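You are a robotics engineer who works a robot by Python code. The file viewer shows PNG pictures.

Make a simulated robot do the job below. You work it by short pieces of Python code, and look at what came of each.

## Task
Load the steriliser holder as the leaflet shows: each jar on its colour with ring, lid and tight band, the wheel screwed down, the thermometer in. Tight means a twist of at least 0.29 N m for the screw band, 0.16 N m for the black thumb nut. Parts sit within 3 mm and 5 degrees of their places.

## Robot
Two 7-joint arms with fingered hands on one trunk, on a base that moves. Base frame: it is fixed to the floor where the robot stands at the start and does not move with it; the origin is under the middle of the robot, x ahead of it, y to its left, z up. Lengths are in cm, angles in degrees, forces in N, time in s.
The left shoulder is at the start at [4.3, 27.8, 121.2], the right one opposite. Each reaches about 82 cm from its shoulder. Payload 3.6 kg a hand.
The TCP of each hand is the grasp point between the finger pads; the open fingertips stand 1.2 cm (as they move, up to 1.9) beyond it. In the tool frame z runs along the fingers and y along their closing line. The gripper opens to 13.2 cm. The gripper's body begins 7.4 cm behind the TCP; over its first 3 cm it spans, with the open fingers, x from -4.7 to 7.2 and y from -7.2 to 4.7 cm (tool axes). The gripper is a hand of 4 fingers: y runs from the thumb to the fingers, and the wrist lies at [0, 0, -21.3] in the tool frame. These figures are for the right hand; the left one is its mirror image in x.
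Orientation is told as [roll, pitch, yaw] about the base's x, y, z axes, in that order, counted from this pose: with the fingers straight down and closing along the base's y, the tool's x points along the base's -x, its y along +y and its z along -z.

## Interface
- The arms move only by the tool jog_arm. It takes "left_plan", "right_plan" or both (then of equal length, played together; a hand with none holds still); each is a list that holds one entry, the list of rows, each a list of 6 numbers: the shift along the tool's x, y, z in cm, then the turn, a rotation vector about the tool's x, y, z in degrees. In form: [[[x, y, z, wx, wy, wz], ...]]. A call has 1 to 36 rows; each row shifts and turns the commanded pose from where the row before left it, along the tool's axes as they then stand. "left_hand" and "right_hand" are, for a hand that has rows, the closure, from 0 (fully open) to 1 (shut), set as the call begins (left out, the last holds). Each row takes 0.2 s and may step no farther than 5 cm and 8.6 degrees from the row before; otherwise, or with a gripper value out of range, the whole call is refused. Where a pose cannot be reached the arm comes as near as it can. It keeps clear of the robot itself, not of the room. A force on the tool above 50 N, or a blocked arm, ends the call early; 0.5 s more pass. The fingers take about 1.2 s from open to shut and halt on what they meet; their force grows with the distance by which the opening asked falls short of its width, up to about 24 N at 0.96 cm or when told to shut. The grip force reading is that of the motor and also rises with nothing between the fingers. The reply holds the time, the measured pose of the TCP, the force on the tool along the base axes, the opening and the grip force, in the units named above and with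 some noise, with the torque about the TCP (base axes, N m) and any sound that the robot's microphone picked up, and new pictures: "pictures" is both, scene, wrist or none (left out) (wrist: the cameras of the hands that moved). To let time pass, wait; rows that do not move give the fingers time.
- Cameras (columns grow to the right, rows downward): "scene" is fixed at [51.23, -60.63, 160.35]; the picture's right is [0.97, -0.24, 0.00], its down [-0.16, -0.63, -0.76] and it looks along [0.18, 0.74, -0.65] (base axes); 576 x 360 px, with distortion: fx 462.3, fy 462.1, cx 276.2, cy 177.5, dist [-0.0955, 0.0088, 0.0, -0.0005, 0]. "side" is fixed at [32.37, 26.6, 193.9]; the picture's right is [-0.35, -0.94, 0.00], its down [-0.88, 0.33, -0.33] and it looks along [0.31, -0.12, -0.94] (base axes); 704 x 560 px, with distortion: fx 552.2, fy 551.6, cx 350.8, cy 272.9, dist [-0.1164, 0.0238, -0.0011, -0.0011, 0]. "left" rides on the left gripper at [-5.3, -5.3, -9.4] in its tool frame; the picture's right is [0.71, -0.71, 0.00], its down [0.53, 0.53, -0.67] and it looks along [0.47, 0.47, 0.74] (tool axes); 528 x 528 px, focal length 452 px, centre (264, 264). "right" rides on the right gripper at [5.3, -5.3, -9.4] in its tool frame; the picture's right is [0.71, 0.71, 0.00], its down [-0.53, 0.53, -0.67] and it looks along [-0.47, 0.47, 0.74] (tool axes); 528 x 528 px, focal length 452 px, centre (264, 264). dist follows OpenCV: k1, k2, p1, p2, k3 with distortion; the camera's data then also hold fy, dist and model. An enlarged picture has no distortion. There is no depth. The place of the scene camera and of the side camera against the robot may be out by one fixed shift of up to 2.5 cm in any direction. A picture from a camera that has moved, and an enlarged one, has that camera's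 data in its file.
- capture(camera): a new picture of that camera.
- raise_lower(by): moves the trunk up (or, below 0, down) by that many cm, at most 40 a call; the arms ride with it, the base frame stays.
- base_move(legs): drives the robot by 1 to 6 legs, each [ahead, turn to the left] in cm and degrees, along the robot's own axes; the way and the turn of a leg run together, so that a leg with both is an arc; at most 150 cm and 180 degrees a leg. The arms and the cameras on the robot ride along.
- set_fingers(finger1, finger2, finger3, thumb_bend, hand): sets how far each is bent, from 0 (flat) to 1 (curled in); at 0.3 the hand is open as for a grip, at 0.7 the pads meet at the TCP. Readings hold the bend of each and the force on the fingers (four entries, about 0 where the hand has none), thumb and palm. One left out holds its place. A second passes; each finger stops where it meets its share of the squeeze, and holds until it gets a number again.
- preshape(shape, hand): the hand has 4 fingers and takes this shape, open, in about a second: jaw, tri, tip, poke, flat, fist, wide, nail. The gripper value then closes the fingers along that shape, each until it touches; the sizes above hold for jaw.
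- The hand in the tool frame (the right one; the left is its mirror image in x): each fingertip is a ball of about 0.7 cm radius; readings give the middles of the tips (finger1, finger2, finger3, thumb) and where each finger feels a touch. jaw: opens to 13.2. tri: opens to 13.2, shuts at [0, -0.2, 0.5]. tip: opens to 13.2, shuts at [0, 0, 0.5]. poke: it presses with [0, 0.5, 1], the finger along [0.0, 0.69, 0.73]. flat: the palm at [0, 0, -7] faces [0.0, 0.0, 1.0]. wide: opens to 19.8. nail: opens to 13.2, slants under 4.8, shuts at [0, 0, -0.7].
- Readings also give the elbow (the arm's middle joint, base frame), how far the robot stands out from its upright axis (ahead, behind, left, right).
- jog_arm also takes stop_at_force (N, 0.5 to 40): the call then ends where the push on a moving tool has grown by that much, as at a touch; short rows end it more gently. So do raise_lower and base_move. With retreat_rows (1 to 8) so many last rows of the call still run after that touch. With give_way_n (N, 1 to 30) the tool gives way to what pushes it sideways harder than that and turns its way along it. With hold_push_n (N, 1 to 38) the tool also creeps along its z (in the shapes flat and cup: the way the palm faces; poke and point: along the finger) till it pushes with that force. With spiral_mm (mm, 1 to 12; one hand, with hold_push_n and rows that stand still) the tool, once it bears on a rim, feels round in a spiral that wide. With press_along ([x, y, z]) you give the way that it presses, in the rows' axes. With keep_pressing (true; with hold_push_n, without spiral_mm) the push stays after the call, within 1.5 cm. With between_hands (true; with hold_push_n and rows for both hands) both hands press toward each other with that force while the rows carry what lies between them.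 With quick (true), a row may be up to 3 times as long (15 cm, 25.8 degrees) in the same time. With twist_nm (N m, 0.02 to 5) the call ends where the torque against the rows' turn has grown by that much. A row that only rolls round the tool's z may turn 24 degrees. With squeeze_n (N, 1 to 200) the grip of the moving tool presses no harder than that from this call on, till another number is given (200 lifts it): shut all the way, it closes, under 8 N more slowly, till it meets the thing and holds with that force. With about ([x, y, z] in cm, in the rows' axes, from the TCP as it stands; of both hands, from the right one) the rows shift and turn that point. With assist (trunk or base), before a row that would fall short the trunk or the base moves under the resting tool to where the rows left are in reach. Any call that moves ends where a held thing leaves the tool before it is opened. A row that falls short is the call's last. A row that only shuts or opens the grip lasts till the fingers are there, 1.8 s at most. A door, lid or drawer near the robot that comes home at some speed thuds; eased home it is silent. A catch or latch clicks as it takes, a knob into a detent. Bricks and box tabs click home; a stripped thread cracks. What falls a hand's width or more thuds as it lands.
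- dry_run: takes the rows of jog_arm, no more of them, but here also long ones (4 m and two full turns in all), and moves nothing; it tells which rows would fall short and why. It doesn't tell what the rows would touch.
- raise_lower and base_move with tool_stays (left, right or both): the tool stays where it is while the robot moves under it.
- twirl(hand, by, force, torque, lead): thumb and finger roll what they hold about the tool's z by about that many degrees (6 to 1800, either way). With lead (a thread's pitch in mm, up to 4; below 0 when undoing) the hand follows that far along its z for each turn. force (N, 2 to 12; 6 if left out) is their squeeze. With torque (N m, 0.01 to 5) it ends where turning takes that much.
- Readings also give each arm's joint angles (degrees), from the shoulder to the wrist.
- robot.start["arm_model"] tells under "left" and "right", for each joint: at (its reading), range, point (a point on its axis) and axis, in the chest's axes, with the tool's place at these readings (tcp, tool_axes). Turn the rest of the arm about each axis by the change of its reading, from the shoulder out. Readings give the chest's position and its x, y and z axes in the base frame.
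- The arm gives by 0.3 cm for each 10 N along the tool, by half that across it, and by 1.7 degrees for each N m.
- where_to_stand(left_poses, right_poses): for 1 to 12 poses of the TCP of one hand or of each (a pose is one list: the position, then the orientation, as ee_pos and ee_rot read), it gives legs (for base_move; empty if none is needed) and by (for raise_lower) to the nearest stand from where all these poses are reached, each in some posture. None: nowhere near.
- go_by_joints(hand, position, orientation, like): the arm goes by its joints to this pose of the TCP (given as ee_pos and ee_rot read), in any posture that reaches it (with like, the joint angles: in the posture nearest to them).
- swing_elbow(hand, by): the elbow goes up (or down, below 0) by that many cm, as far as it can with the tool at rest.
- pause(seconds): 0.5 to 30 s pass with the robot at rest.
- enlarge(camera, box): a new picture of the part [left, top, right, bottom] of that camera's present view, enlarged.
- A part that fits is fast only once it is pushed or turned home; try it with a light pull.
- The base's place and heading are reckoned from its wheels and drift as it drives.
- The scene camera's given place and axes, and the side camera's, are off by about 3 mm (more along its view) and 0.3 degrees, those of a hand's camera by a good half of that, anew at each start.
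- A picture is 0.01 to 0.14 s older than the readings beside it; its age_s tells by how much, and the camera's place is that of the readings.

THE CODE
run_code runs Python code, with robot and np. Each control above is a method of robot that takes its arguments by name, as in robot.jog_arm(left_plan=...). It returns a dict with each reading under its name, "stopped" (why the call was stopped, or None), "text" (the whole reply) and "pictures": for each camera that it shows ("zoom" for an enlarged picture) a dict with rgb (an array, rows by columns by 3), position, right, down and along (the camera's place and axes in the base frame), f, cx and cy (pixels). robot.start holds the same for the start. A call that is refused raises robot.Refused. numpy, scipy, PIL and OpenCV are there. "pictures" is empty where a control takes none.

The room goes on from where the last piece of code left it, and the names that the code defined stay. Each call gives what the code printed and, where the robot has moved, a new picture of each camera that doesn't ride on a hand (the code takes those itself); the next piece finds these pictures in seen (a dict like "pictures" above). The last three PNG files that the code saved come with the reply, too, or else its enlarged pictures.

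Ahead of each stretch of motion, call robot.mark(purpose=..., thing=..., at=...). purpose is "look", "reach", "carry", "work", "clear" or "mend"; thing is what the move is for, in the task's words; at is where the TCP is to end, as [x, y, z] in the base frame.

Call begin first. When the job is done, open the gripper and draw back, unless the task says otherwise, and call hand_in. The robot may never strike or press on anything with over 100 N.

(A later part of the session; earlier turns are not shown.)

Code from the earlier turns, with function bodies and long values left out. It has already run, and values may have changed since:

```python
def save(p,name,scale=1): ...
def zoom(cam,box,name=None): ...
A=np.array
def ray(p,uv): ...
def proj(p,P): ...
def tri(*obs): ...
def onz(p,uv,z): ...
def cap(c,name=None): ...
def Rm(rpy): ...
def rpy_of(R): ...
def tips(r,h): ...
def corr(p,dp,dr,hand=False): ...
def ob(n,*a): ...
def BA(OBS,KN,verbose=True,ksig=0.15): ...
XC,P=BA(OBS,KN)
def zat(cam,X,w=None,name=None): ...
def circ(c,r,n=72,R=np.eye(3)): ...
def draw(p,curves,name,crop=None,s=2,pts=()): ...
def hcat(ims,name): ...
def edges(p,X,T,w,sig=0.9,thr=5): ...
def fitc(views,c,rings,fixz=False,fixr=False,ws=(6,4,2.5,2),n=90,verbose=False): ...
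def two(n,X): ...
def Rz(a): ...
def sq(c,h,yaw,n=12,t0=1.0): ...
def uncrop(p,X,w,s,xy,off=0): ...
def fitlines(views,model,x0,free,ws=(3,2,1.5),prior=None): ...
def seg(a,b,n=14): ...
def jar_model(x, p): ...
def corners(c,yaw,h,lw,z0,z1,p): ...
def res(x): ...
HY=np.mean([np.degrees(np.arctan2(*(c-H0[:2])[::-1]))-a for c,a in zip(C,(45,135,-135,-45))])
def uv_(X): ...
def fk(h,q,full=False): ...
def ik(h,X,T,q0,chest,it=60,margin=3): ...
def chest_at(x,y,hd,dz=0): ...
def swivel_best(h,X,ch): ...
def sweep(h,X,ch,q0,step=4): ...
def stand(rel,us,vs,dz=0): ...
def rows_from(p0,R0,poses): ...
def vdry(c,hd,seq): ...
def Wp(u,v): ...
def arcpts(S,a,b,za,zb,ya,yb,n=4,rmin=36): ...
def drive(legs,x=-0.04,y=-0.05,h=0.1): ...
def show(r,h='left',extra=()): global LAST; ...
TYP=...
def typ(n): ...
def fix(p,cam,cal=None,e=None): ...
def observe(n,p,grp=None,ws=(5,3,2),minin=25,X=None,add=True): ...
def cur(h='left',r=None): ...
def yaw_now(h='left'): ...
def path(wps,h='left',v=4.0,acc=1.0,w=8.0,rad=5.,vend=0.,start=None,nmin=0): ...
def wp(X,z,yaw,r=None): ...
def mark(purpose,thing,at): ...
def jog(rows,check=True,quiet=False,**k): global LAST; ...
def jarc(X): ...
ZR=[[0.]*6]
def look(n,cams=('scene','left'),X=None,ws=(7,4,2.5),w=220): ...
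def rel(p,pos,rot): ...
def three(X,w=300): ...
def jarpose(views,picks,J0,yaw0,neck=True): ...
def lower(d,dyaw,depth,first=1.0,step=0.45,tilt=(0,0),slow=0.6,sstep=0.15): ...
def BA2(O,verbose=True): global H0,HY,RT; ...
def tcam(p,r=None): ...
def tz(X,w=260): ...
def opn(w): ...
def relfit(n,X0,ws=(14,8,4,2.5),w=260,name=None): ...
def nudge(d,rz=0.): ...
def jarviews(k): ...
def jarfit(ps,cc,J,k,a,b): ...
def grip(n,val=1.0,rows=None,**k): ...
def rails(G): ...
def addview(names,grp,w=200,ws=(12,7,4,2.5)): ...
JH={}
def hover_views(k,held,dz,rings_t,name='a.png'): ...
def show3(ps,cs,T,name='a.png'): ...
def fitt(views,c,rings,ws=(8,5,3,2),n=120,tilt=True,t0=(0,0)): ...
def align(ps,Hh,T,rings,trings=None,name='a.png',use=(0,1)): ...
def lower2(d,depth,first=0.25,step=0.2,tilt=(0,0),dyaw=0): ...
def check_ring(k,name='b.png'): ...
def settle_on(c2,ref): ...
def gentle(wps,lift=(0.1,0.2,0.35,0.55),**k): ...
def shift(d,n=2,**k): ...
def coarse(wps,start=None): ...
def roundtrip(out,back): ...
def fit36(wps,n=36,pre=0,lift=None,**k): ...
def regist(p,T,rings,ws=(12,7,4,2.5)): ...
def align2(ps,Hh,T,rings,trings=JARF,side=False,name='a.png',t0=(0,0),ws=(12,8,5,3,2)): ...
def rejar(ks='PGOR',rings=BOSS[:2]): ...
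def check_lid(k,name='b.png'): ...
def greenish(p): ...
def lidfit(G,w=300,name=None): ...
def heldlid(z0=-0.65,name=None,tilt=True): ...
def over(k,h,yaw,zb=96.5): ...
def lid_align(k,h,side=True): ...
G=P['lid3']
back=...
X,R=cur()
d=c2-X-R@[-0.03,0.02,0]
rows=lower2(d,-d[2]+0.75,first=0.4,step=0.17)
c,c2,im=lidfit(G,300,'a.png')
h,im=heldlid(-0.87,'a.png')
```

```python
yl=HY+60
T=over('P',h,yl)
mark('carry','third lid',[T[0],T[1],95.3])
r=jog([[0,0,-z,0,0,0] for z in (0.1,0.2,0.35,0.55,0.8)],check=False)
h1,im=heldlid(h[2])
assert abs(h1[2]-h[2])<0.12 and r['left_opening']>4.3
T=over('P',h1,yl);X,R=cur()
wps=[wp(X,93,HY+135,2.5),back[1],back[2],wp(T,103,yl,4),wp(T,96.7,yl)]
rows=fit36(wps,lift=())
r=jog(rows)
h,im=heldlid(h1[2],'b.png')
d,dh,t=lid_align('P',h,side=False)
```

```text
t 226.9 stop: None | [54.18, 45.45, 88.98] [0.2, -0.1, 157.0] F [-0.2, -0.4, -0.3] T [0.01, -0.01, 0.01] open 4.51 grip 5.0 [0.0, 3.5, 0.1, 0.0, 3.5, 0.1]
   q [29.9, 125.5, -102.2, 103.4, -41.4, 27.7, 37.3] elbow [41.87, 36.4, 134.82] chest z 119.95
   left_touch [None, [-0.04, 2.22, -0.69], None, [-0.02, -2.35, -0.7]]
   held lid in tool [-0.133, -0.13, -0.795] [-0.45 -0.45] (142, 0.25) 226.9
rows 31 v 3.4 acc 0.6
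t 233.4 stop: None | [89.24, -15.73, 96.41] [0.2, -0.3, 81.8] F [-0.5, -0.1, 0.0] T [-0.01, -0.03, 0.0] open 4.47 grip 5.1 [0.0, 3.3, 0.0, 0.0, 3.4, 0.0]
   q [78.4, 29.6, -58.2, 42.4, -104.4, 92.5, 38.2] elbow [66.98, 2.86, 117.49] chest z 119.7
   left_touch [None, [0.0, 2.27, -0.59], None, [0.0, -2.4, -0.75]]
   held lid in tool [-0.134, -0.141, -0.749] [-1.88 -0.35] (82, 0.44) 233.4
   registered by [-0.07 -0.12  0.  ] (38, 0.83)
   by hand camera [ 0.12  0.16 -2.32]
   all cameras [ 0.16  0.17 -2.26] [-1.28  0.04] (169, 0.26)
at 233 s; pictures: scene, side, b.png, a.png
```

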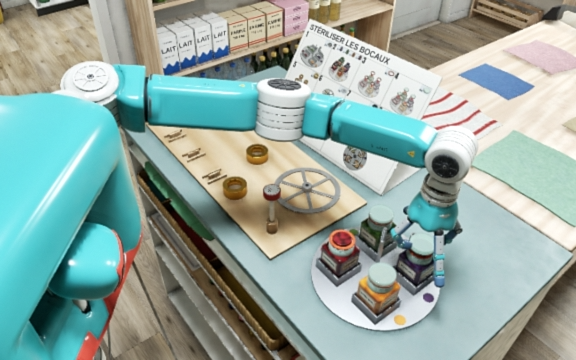

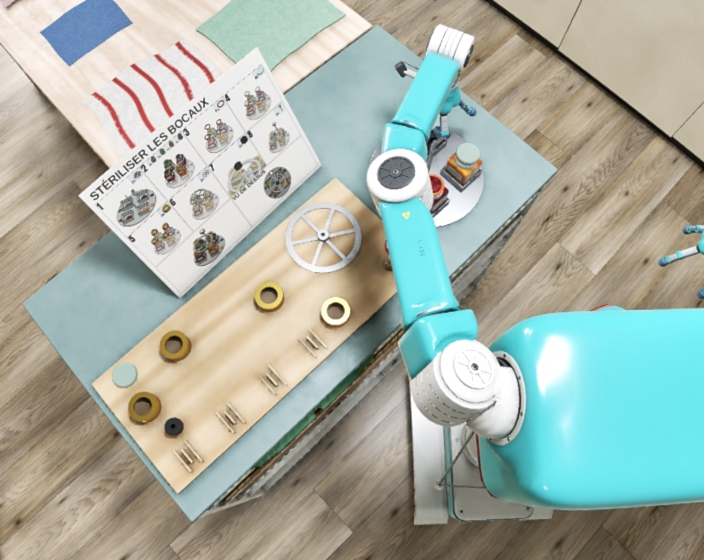

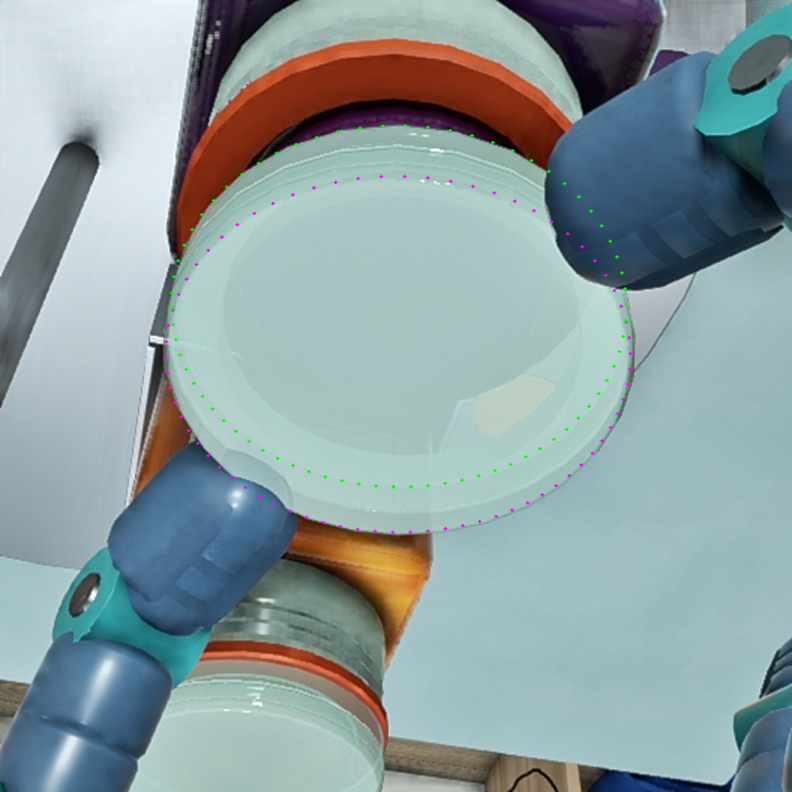

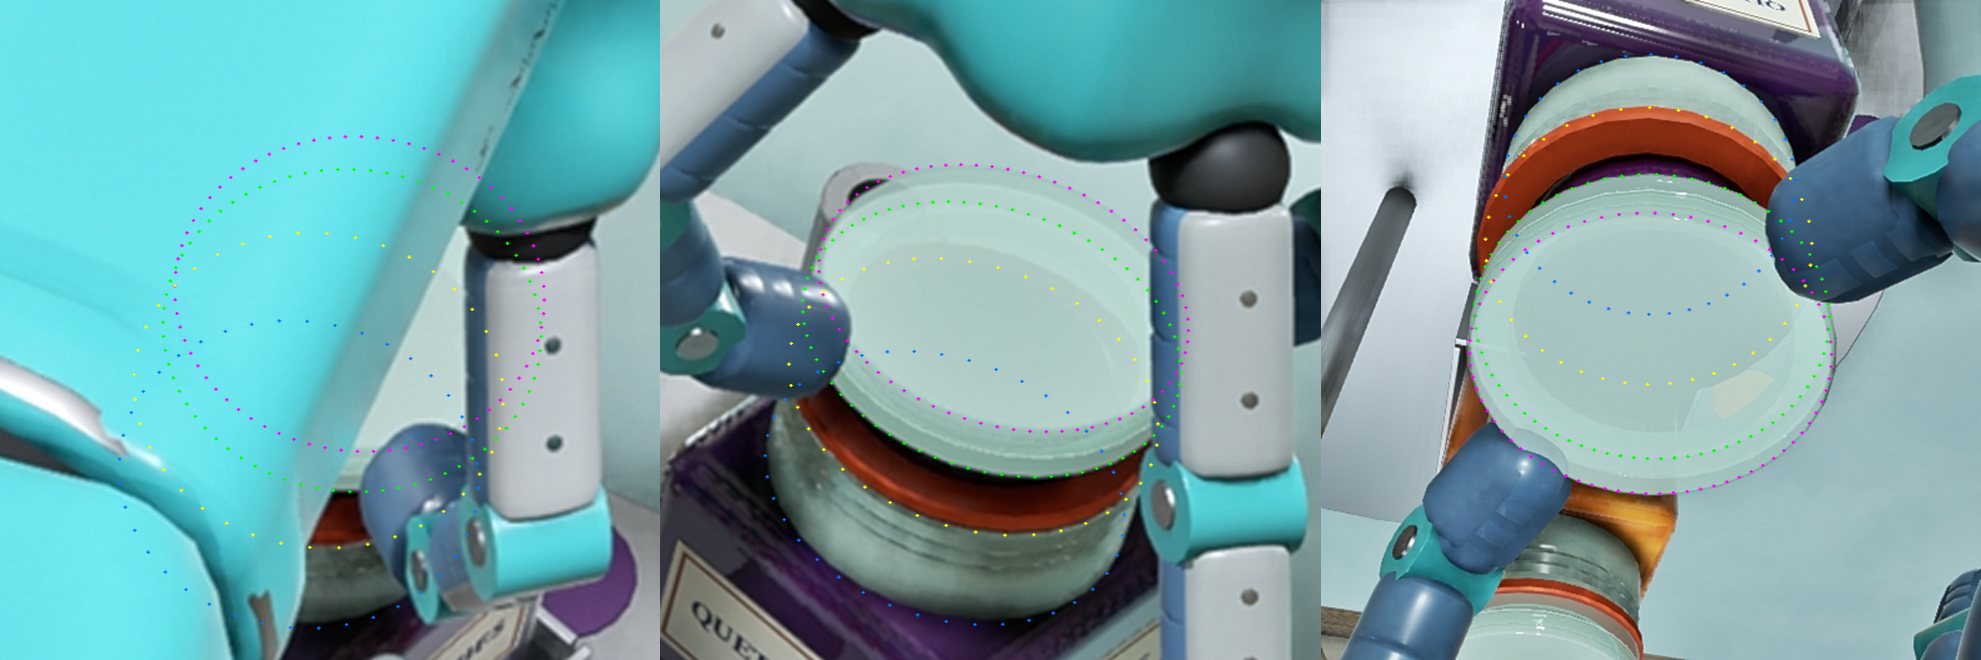

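```python
d=(d+dh)/2
r=jog(lower2(d,-d[2]-1.08+0.12,first=0.2,step=0.18),stop_at_force=3)
h,im=heldlid(h[2],'b.png')
d,dh,t=lid_align('P',h,side=False)
```

```text
t 235.9 stop: stopped in row 9 (left hand): the force on the tool changed by as much as was asked; the commanded pose now lies on the row's line, as far along as the tool got | [89.29, -15.61, 95.19] [0.3, -0.3, 81.9] F [0.8, -0.8, 1.8] T [0.0, 0.05, 0.02] open 4.41 grip 5.1 [0.0, 5.4, 0.0, 0.1, 5.7, 0.0]
   q [77.4, 29.4, -58.5, 42.1, -104.6, 91.4, 37.9] elbow [67.16, 2.94, 116.99] chest z 119.7
   left_touch [None, [-0.05, 2.22, -0.69], None, [-0.08, -2.53, -0.73]]
   held lid in tool [-0.122, -0.186, -0.84] [-0.07  0.03] (117, 0.28) 235.9
   registered by [ 0.11 -0.01  0.  ] (25, 0.81)
   by hand camera [-0.15 -0.06 -1.19]
   all cameras [-0.11 -0.04 -1.1 ] [-0.1  0.6] (137, 0.44)
at 236 s; pictures: scene, side, b.png, a.png
```

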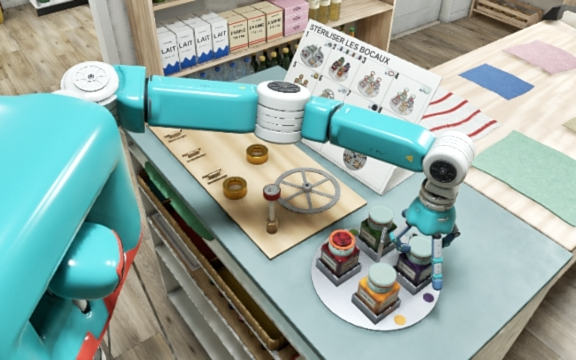

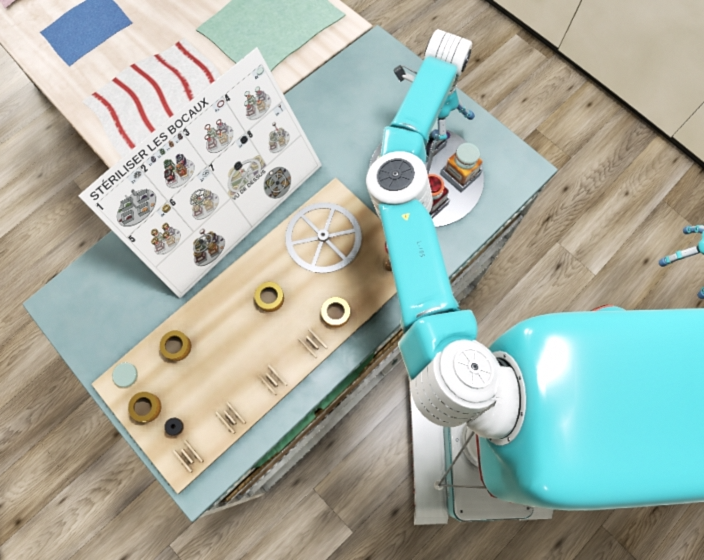

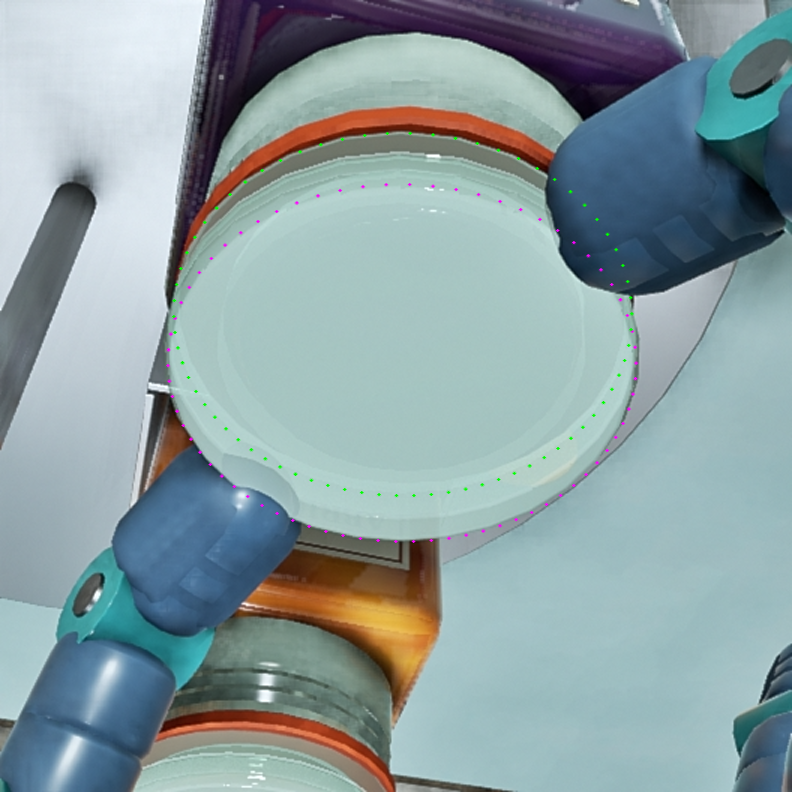

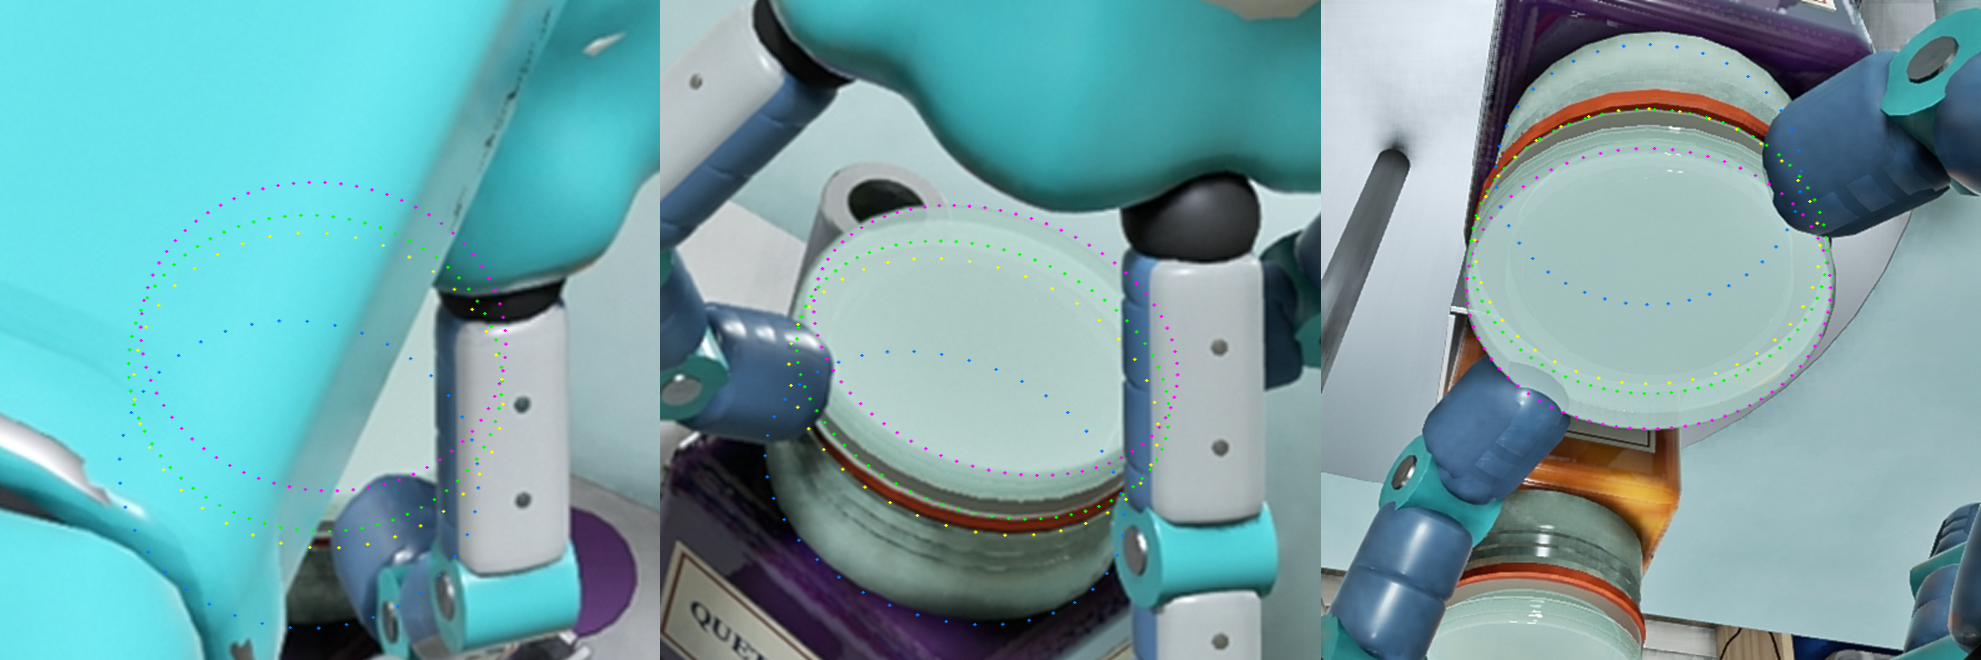

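```python
X,R=cur();G=P['lid4'];print(G)
yl=HY+135
out=[wp(X,103,HY+60,3),wp(Wp(76,-14),103,HY+85,12),wp(Wp(77,16),100,HY+120,10),wp(G,95,yl,3),wp(G,89.45,yl)]
Tr=JH['R']
back=[wp(G,93,yl,2.5),wp(Wp(77,16),99,HY+120,10),wp(Wp(76,-14),103,HY+85,12),wp(Tr,103,HY+60,4),wp(Tr,96.7,HY+60)]
print(uv_(X),uv_(Tr),[uv_(A([w[0],w[1],0])) for w in out])
print(roundtrip(out,back))
```

```text
[63.71 60.41 87.46]
[ 77.06 -47.74  95.19] [ 66.8  -37.4   94.85] [array([ 77.06, -47.74,   0.  ]), array([ 76., -14.,   0.]), array([77., 16.,  0.]), array([81.62, 32.35,  0.  ]), array([81.62, 32.35,  0.  ])]
8 7 every row is in reach
True
at 236 s; pictures: scene, side
```

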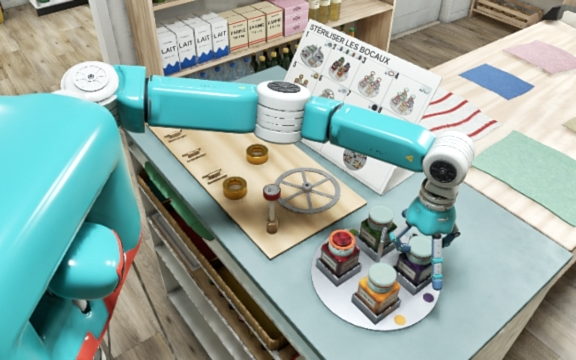

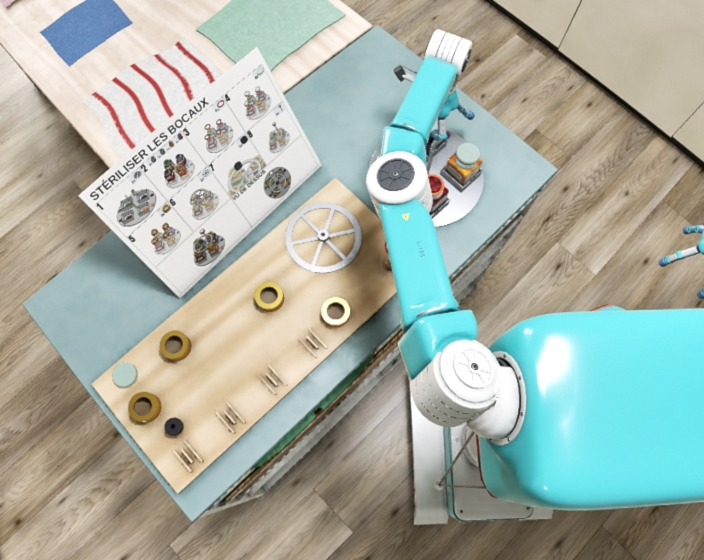

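```python
mark('clear','third lid',[X[0],X[1],103])
r=jog(ZR*2+[[0,0,-0.3,0,0,0],[0,0,-0.7,0,0,0]],check=False,left_hand=0.575)
mark('reach','fourth lid',[G[0],G[1],86.95])
X,R=cur();out[0]=wp(X,103,HY+60,3)
r=jog(fit36(out,lift=(),v=4.0,acc=0.8))
c,c2,im=lidfit(G,300,'a.png')
check_lid('P')
```

```text
t 238.0 stop: None | [89.3, -15.56, 96.26] [0.3, -0.3, 81.9] F [0.5, -0.3, -0.4] T [0.04, -0.01, 0.03] open 5.66 grip 0.0 [0.0, 0.1, 0.0, 0.0, 0.0, 0.0]
   q [78.0, 29.9, -58.4, 42.6, -104.3, 92.2, 38.1] elbow [67.12, 3.12, 117.3] chest z 119.7
rows 30 v 4.0 acc 0.8
t 244.5 stop: None | [63.88, 60.48, 89.09] [-0.2, 0.2, 156.5] F [1.0, -0.4, 0.5] T [-0.02, 0.01, -0.03] open 5.66 grip 0.0 [0.1, 0.0, 0.0, 0.0, 0.0, 0.0]
   q [17.5, 96.0, -88.1, 34.0, -19.5, 64.1, 11.3] elbow [49.11, 37.75, 120.51] chest z 119.7
   lid in tool: z given [-0.21  0.27  1.46] (77, 0.26)  z free [-0.22  0.26  1.44] (78, 0.26)
lid on P [0.01 0.05 1.01] tilt [-0.56  4.81] (139, 0.47)
at 244 s; pictures: scene, side, a.png, b.png
```

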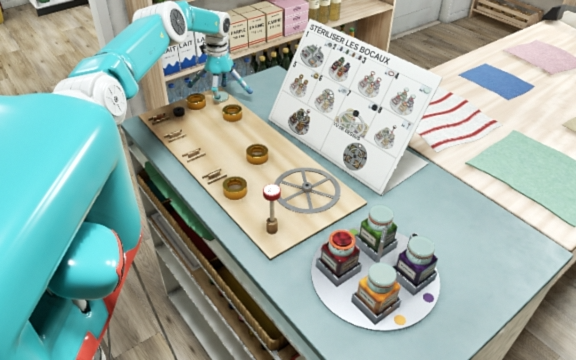

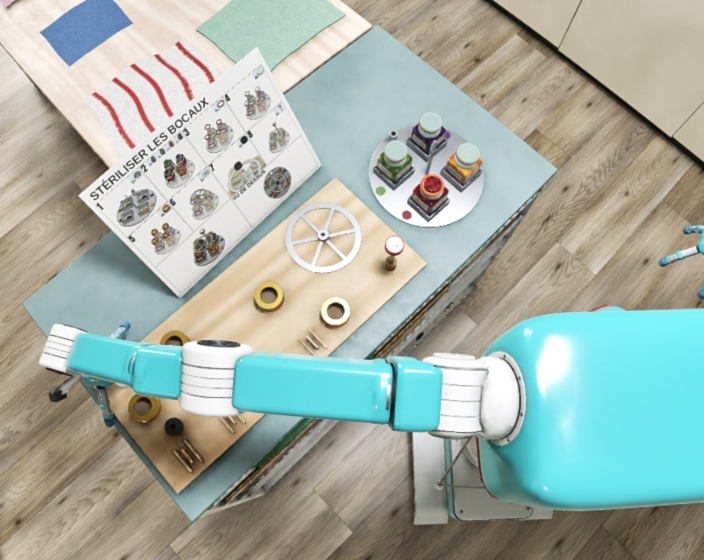

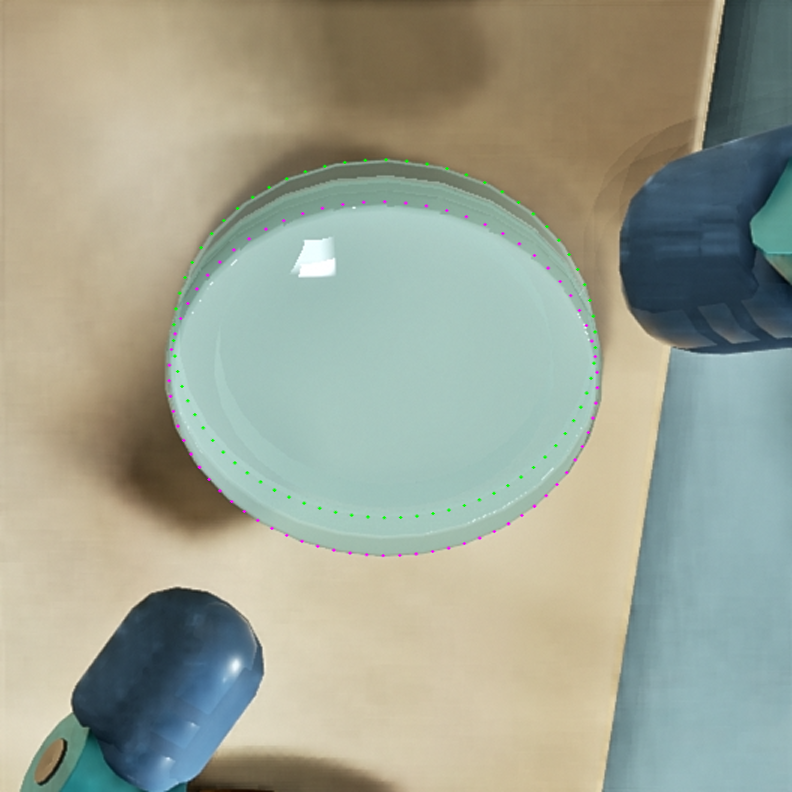

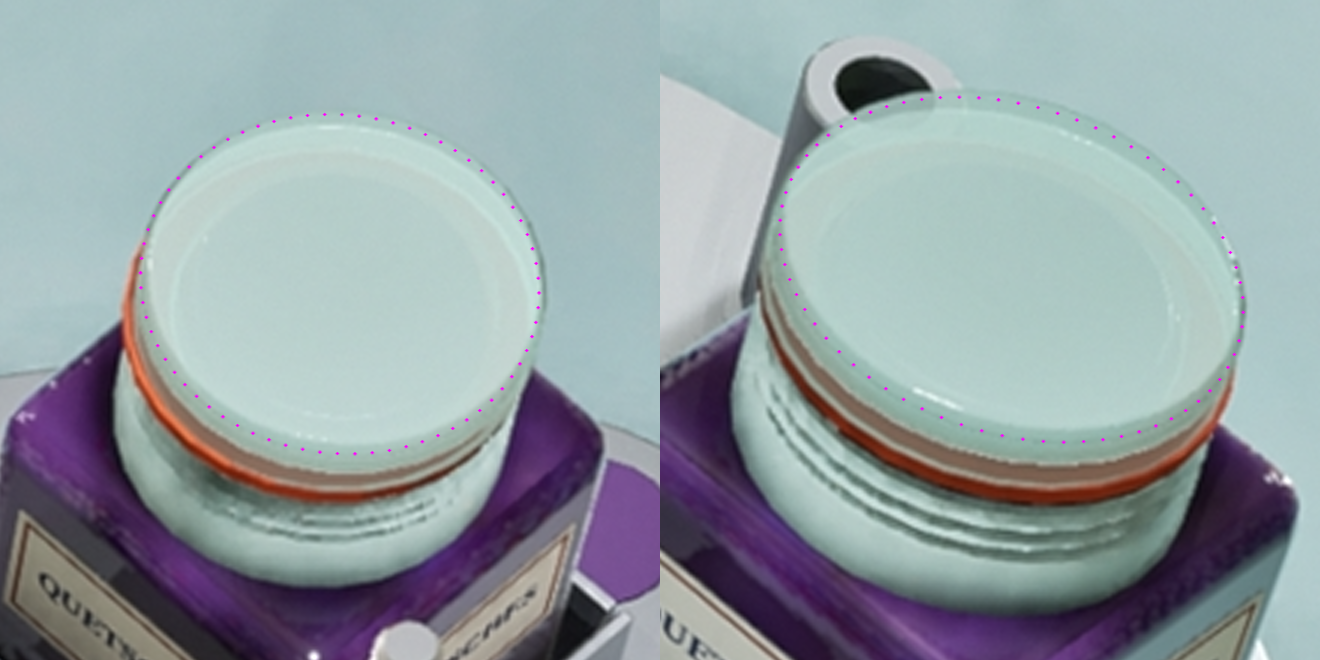

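```python
X,R=cur();d=c2-X-R@[-0.03,0.02,0];print(d)
rows=lower2(d,-d[2]+0.75,first=0.5,step=0.17)
r=jog(rows,left_hand=0.605,stop_at_force=2.5)
c,c2,im=lidfit(G,300,'a.png')
```

```text
[-0.26 -0.15 -1.44]
t 247.1 stop: None | [63.64, 60.16, 87.14] [-0.2, 0.2, 156.5] F [-1.0, 0.4, 2.7] T [-0.04, 0.06, 0.0] open 5.18 grip 0.1 [0.1, 1.6, 0.0, 0.0, 0.4, 0.0]
   q [16.1, 94.2, -87.9, 34.1, -18.6, 62.0, 11.0] elbow [49.39, 37.65, 119.44] chest z 119.67
   left_touch [None, [-0.01, 3.01, 0.19], None, [-0.2, -2.99, 0.22]]
   lid in tool: z given [-0.05 -0.08 -0.49] (31, 1.41)  z free [-0.08 -0.12 -0.58] (72, 0.35)
at 247 s; pictures: scene, side, a.png
```

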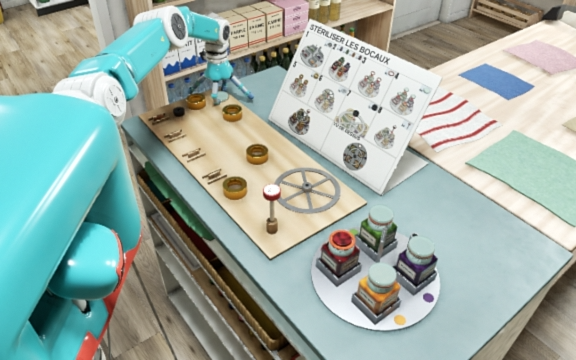

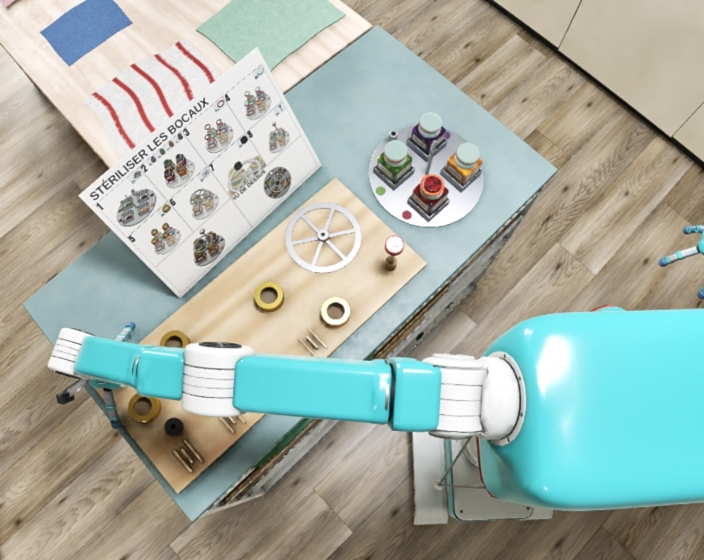

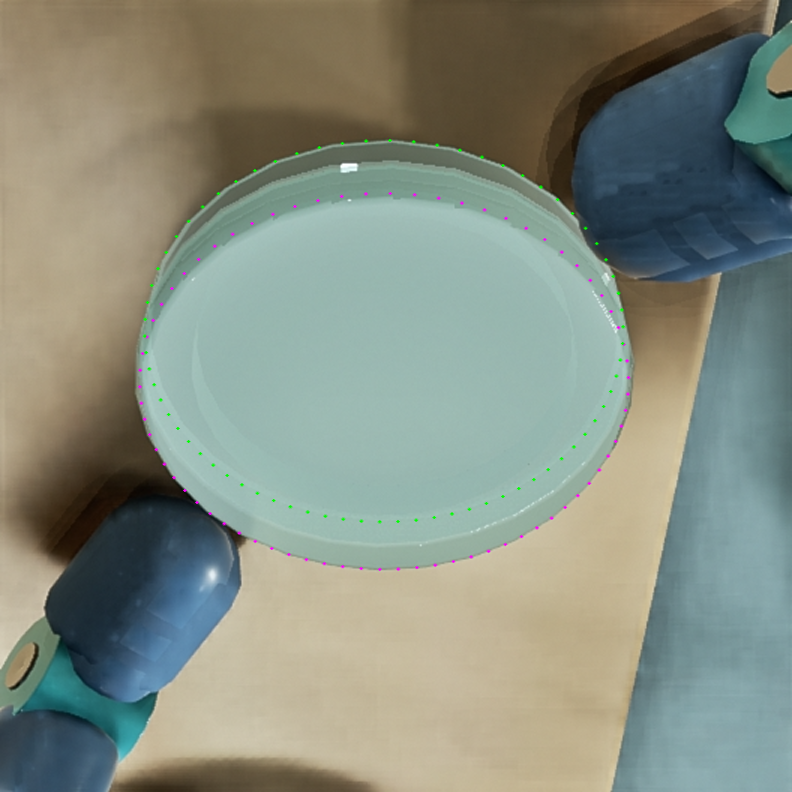

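```python
r=grip(5,hold_push_n=3)
h,im=heldlid(-0.87,'a.png')
```

```text
t 248.2 stop: None | [63.76, 60.29, 86.83] [-0.2, 0.2, 156.5] F [-1.3, -0.6, 1.1] T [0.05, 0.09, -0.02] open 4.67 grip 5.2 [1.2, 2.9, 0.0, 0.1, 3.0, 0.0]
   q [16.1, 93.8, -87.9, 33.6, -18.7, 61.9, 11.0] elbow [48.91, 37.95, 119.39] chest z 119.67
   left_mean force [0.42, 0.15, 0.5]
   left_touch [[-9.06, 0.14, -0.13], [-0.1, 2.34, -0.7], None, [0.06, -2.5, -0.74]]
   right_mean force [-0.18, -0.42, -0.11]
   tips [[-9.17, 0.0, -0.51], [-0.01, 2.83, -0.75], [8.9, 0.06, -0.38], [0.04, -2.84, -0.66]] centre [-0.13 -0.  ]
   held lid in tool [-0.115, -0.096, -0.9] [-0.88  0.87] (138, 0.28) 248.2
at 248 s; pictures: scene, side, a.png
```

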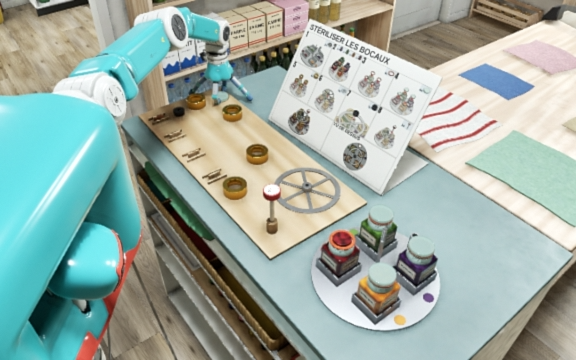

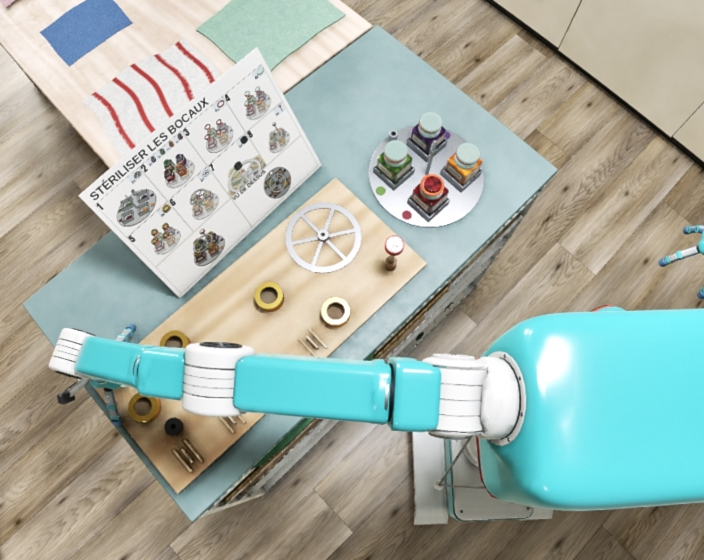

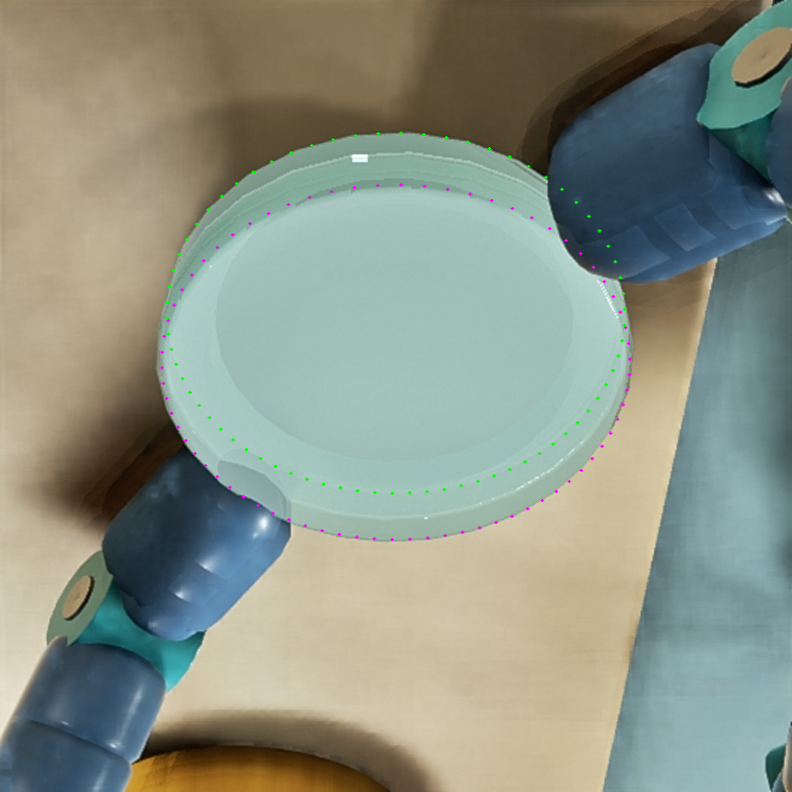

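```python
yl=HY+60
T=over('R',h,yl)
mark('carry','fourth lid',[T[0],T[1],95.3])
r=jog([[0,0,-z,0,0,0] for z in (0.1,0.2,0.35,0.55,0.8)],check=False)
h1,im=heldlid(h[2])
assert abs(h1[2]-h[2])<0.14 and r['left_opening']>4.3
T=over('R',h1,yl);X,R=cur()
wps=[wp(X,94,HY+135,2.5),back[1],back[2],wp(T,103,yl,4),wp(T,96.75,yl)]
rows=fit36(wps,lift=())
r=jog(rows)
h,im=heldlid(h1[2],'b.png')
d,dh,t=lid_align('R',h,side=True)
```

```text
t 249.7 stop: None | [63.63, 60.25, 88.93] [-0.2, 0.2, 156.5] F [-0.5, -0.4, 0.0] T [-0.01, 0.0, 0.01] open 4.66 grip 5.6 [0.1, 3.3, 0.0, 0.0, 3.4, 0.2]
   q [16.7, 97.3, -87.7, 37.3, -19.5, 62.1, 11.8] elbow [48.94, 37.72, 121.28] chest z 119.67
   left_touch [None, [-0.1, 2.43, -0.68], None, [0.09, -2.42, -0.69]]
   held lid in tool [-0.107, -0.011, -0.844] [ 0.02 -1.05] (144, 0.26) 249.7
rows 32 v 3.4 acc 0.6
t 256.4 stop: None | [76.2, -9.82, 96.72] [0.0, 0.3, 82.1] F [0.0, 1.1, 1.0] T [-0.04, -0.03, -0.01] open 4.68 grip 4.8 [0.0, 3.1, 0.0, 0.0, 3.1, 0.1]
   q [65.7, 53.5, -57.8, 98.2, -98.2, 94.1, 68.1] elbow [66.49, 17.26, 116.75] chest z 119.97
   left_touch [None, [-0.02, 2.31, -0.67], None, [0.1, -2.38, -0.7]]
   held lid in tool [-0.1, -0.031, -0.82] [-2.23  0.52] (87, 0.41) 256.4
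   registered by [-0.08 -0.13  0.  ] (47, 0.36)
   by hand camera [-0.24  0.02 -2.68]
   all cameras [-0.29 -0.01 -2.76] [-1.66 -0.46] (182, 0.38)
at 256 s; pictures: scene, side, b.png, a.png
```

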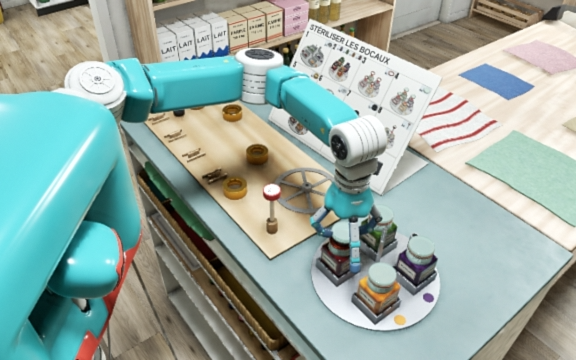

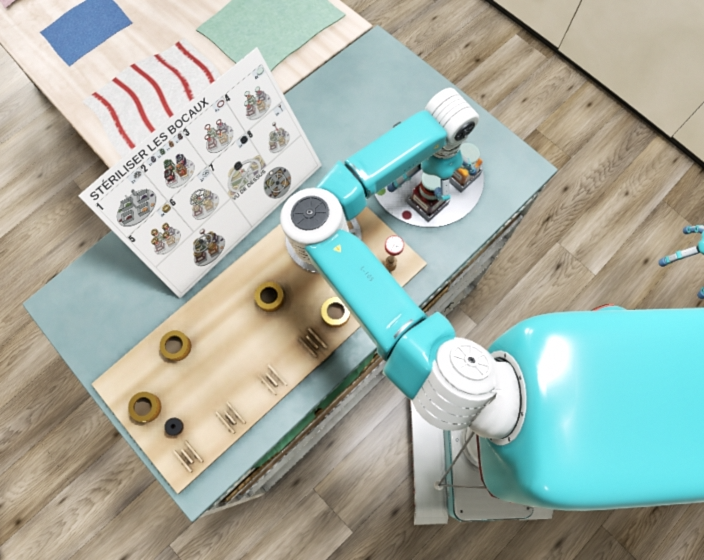

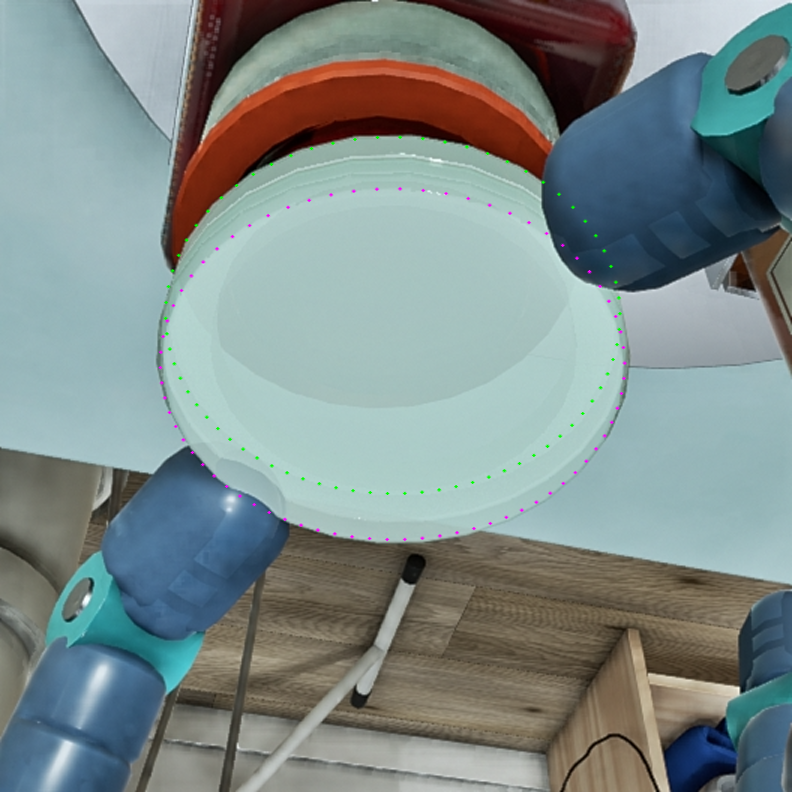

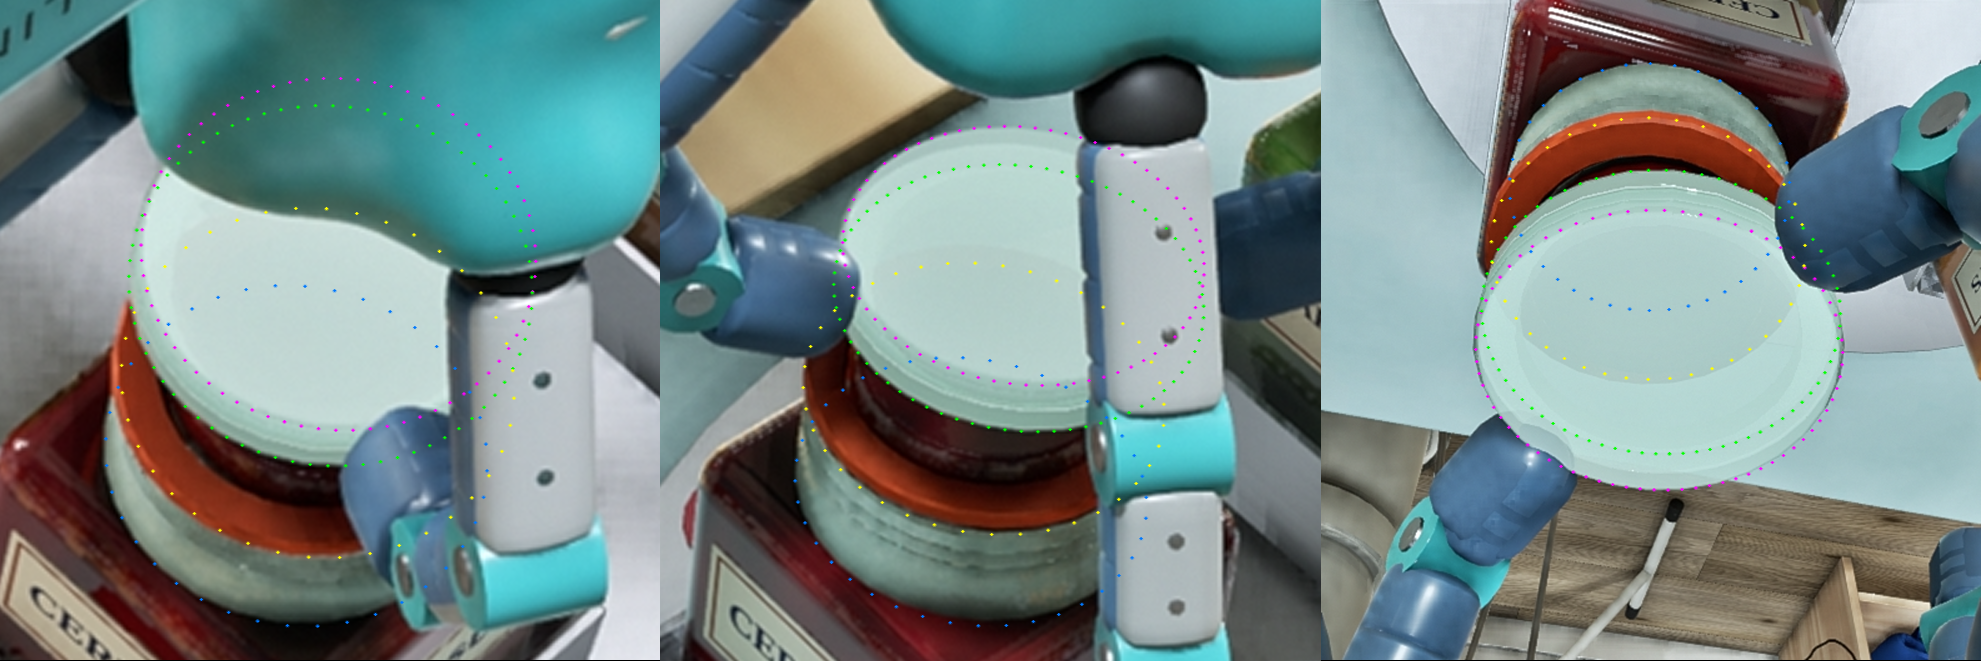

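```python
d=A([-0.24,0.02,-2.72])
r=jog(lower2(d,-d[2]-1.08+0.15,first=0.4,step=0.18),stop_at_force=3)
h,im=heldlid(h[2],'b.png')
d,dh,t=lid_align('R',h,side=True)
```

```text
t 258.8 stop: None | [75.93, -9.81, 95.27] [0.0, 0.3, 82.1] F [0.7, -0.4, 1.4] T [0.04, 0.03, 0.03] open 4.68 grip 5.4 [0.0, 3.5, 0.0, 0.0, 4.0, 0.0]
   q [64.1, 53.1, -58.6, 98.4, -99.7, 92.6, 68.2] elbow [65.83, 17.52, 115.51] chest z 119.97
   left_touch [None, [-0.14, 2.34, -0.66], None, [0.15, -2.4, -0.7]]
   held lid in tool [-0.284, -0.208, -1.104] [-3.51  4.34] (73, 0.39) 258.8
   registered by [ 0.14 -0.03  0.  ] (29, 1.01)
   by hand camera [-0.4  -0.26 -1.52]
   all cameras [-0.41 -0.28 -1.53] [ 0.12 -0.34] (117, 0.58)
at 259 s; pictures: scene, side, b.png, a.png
```

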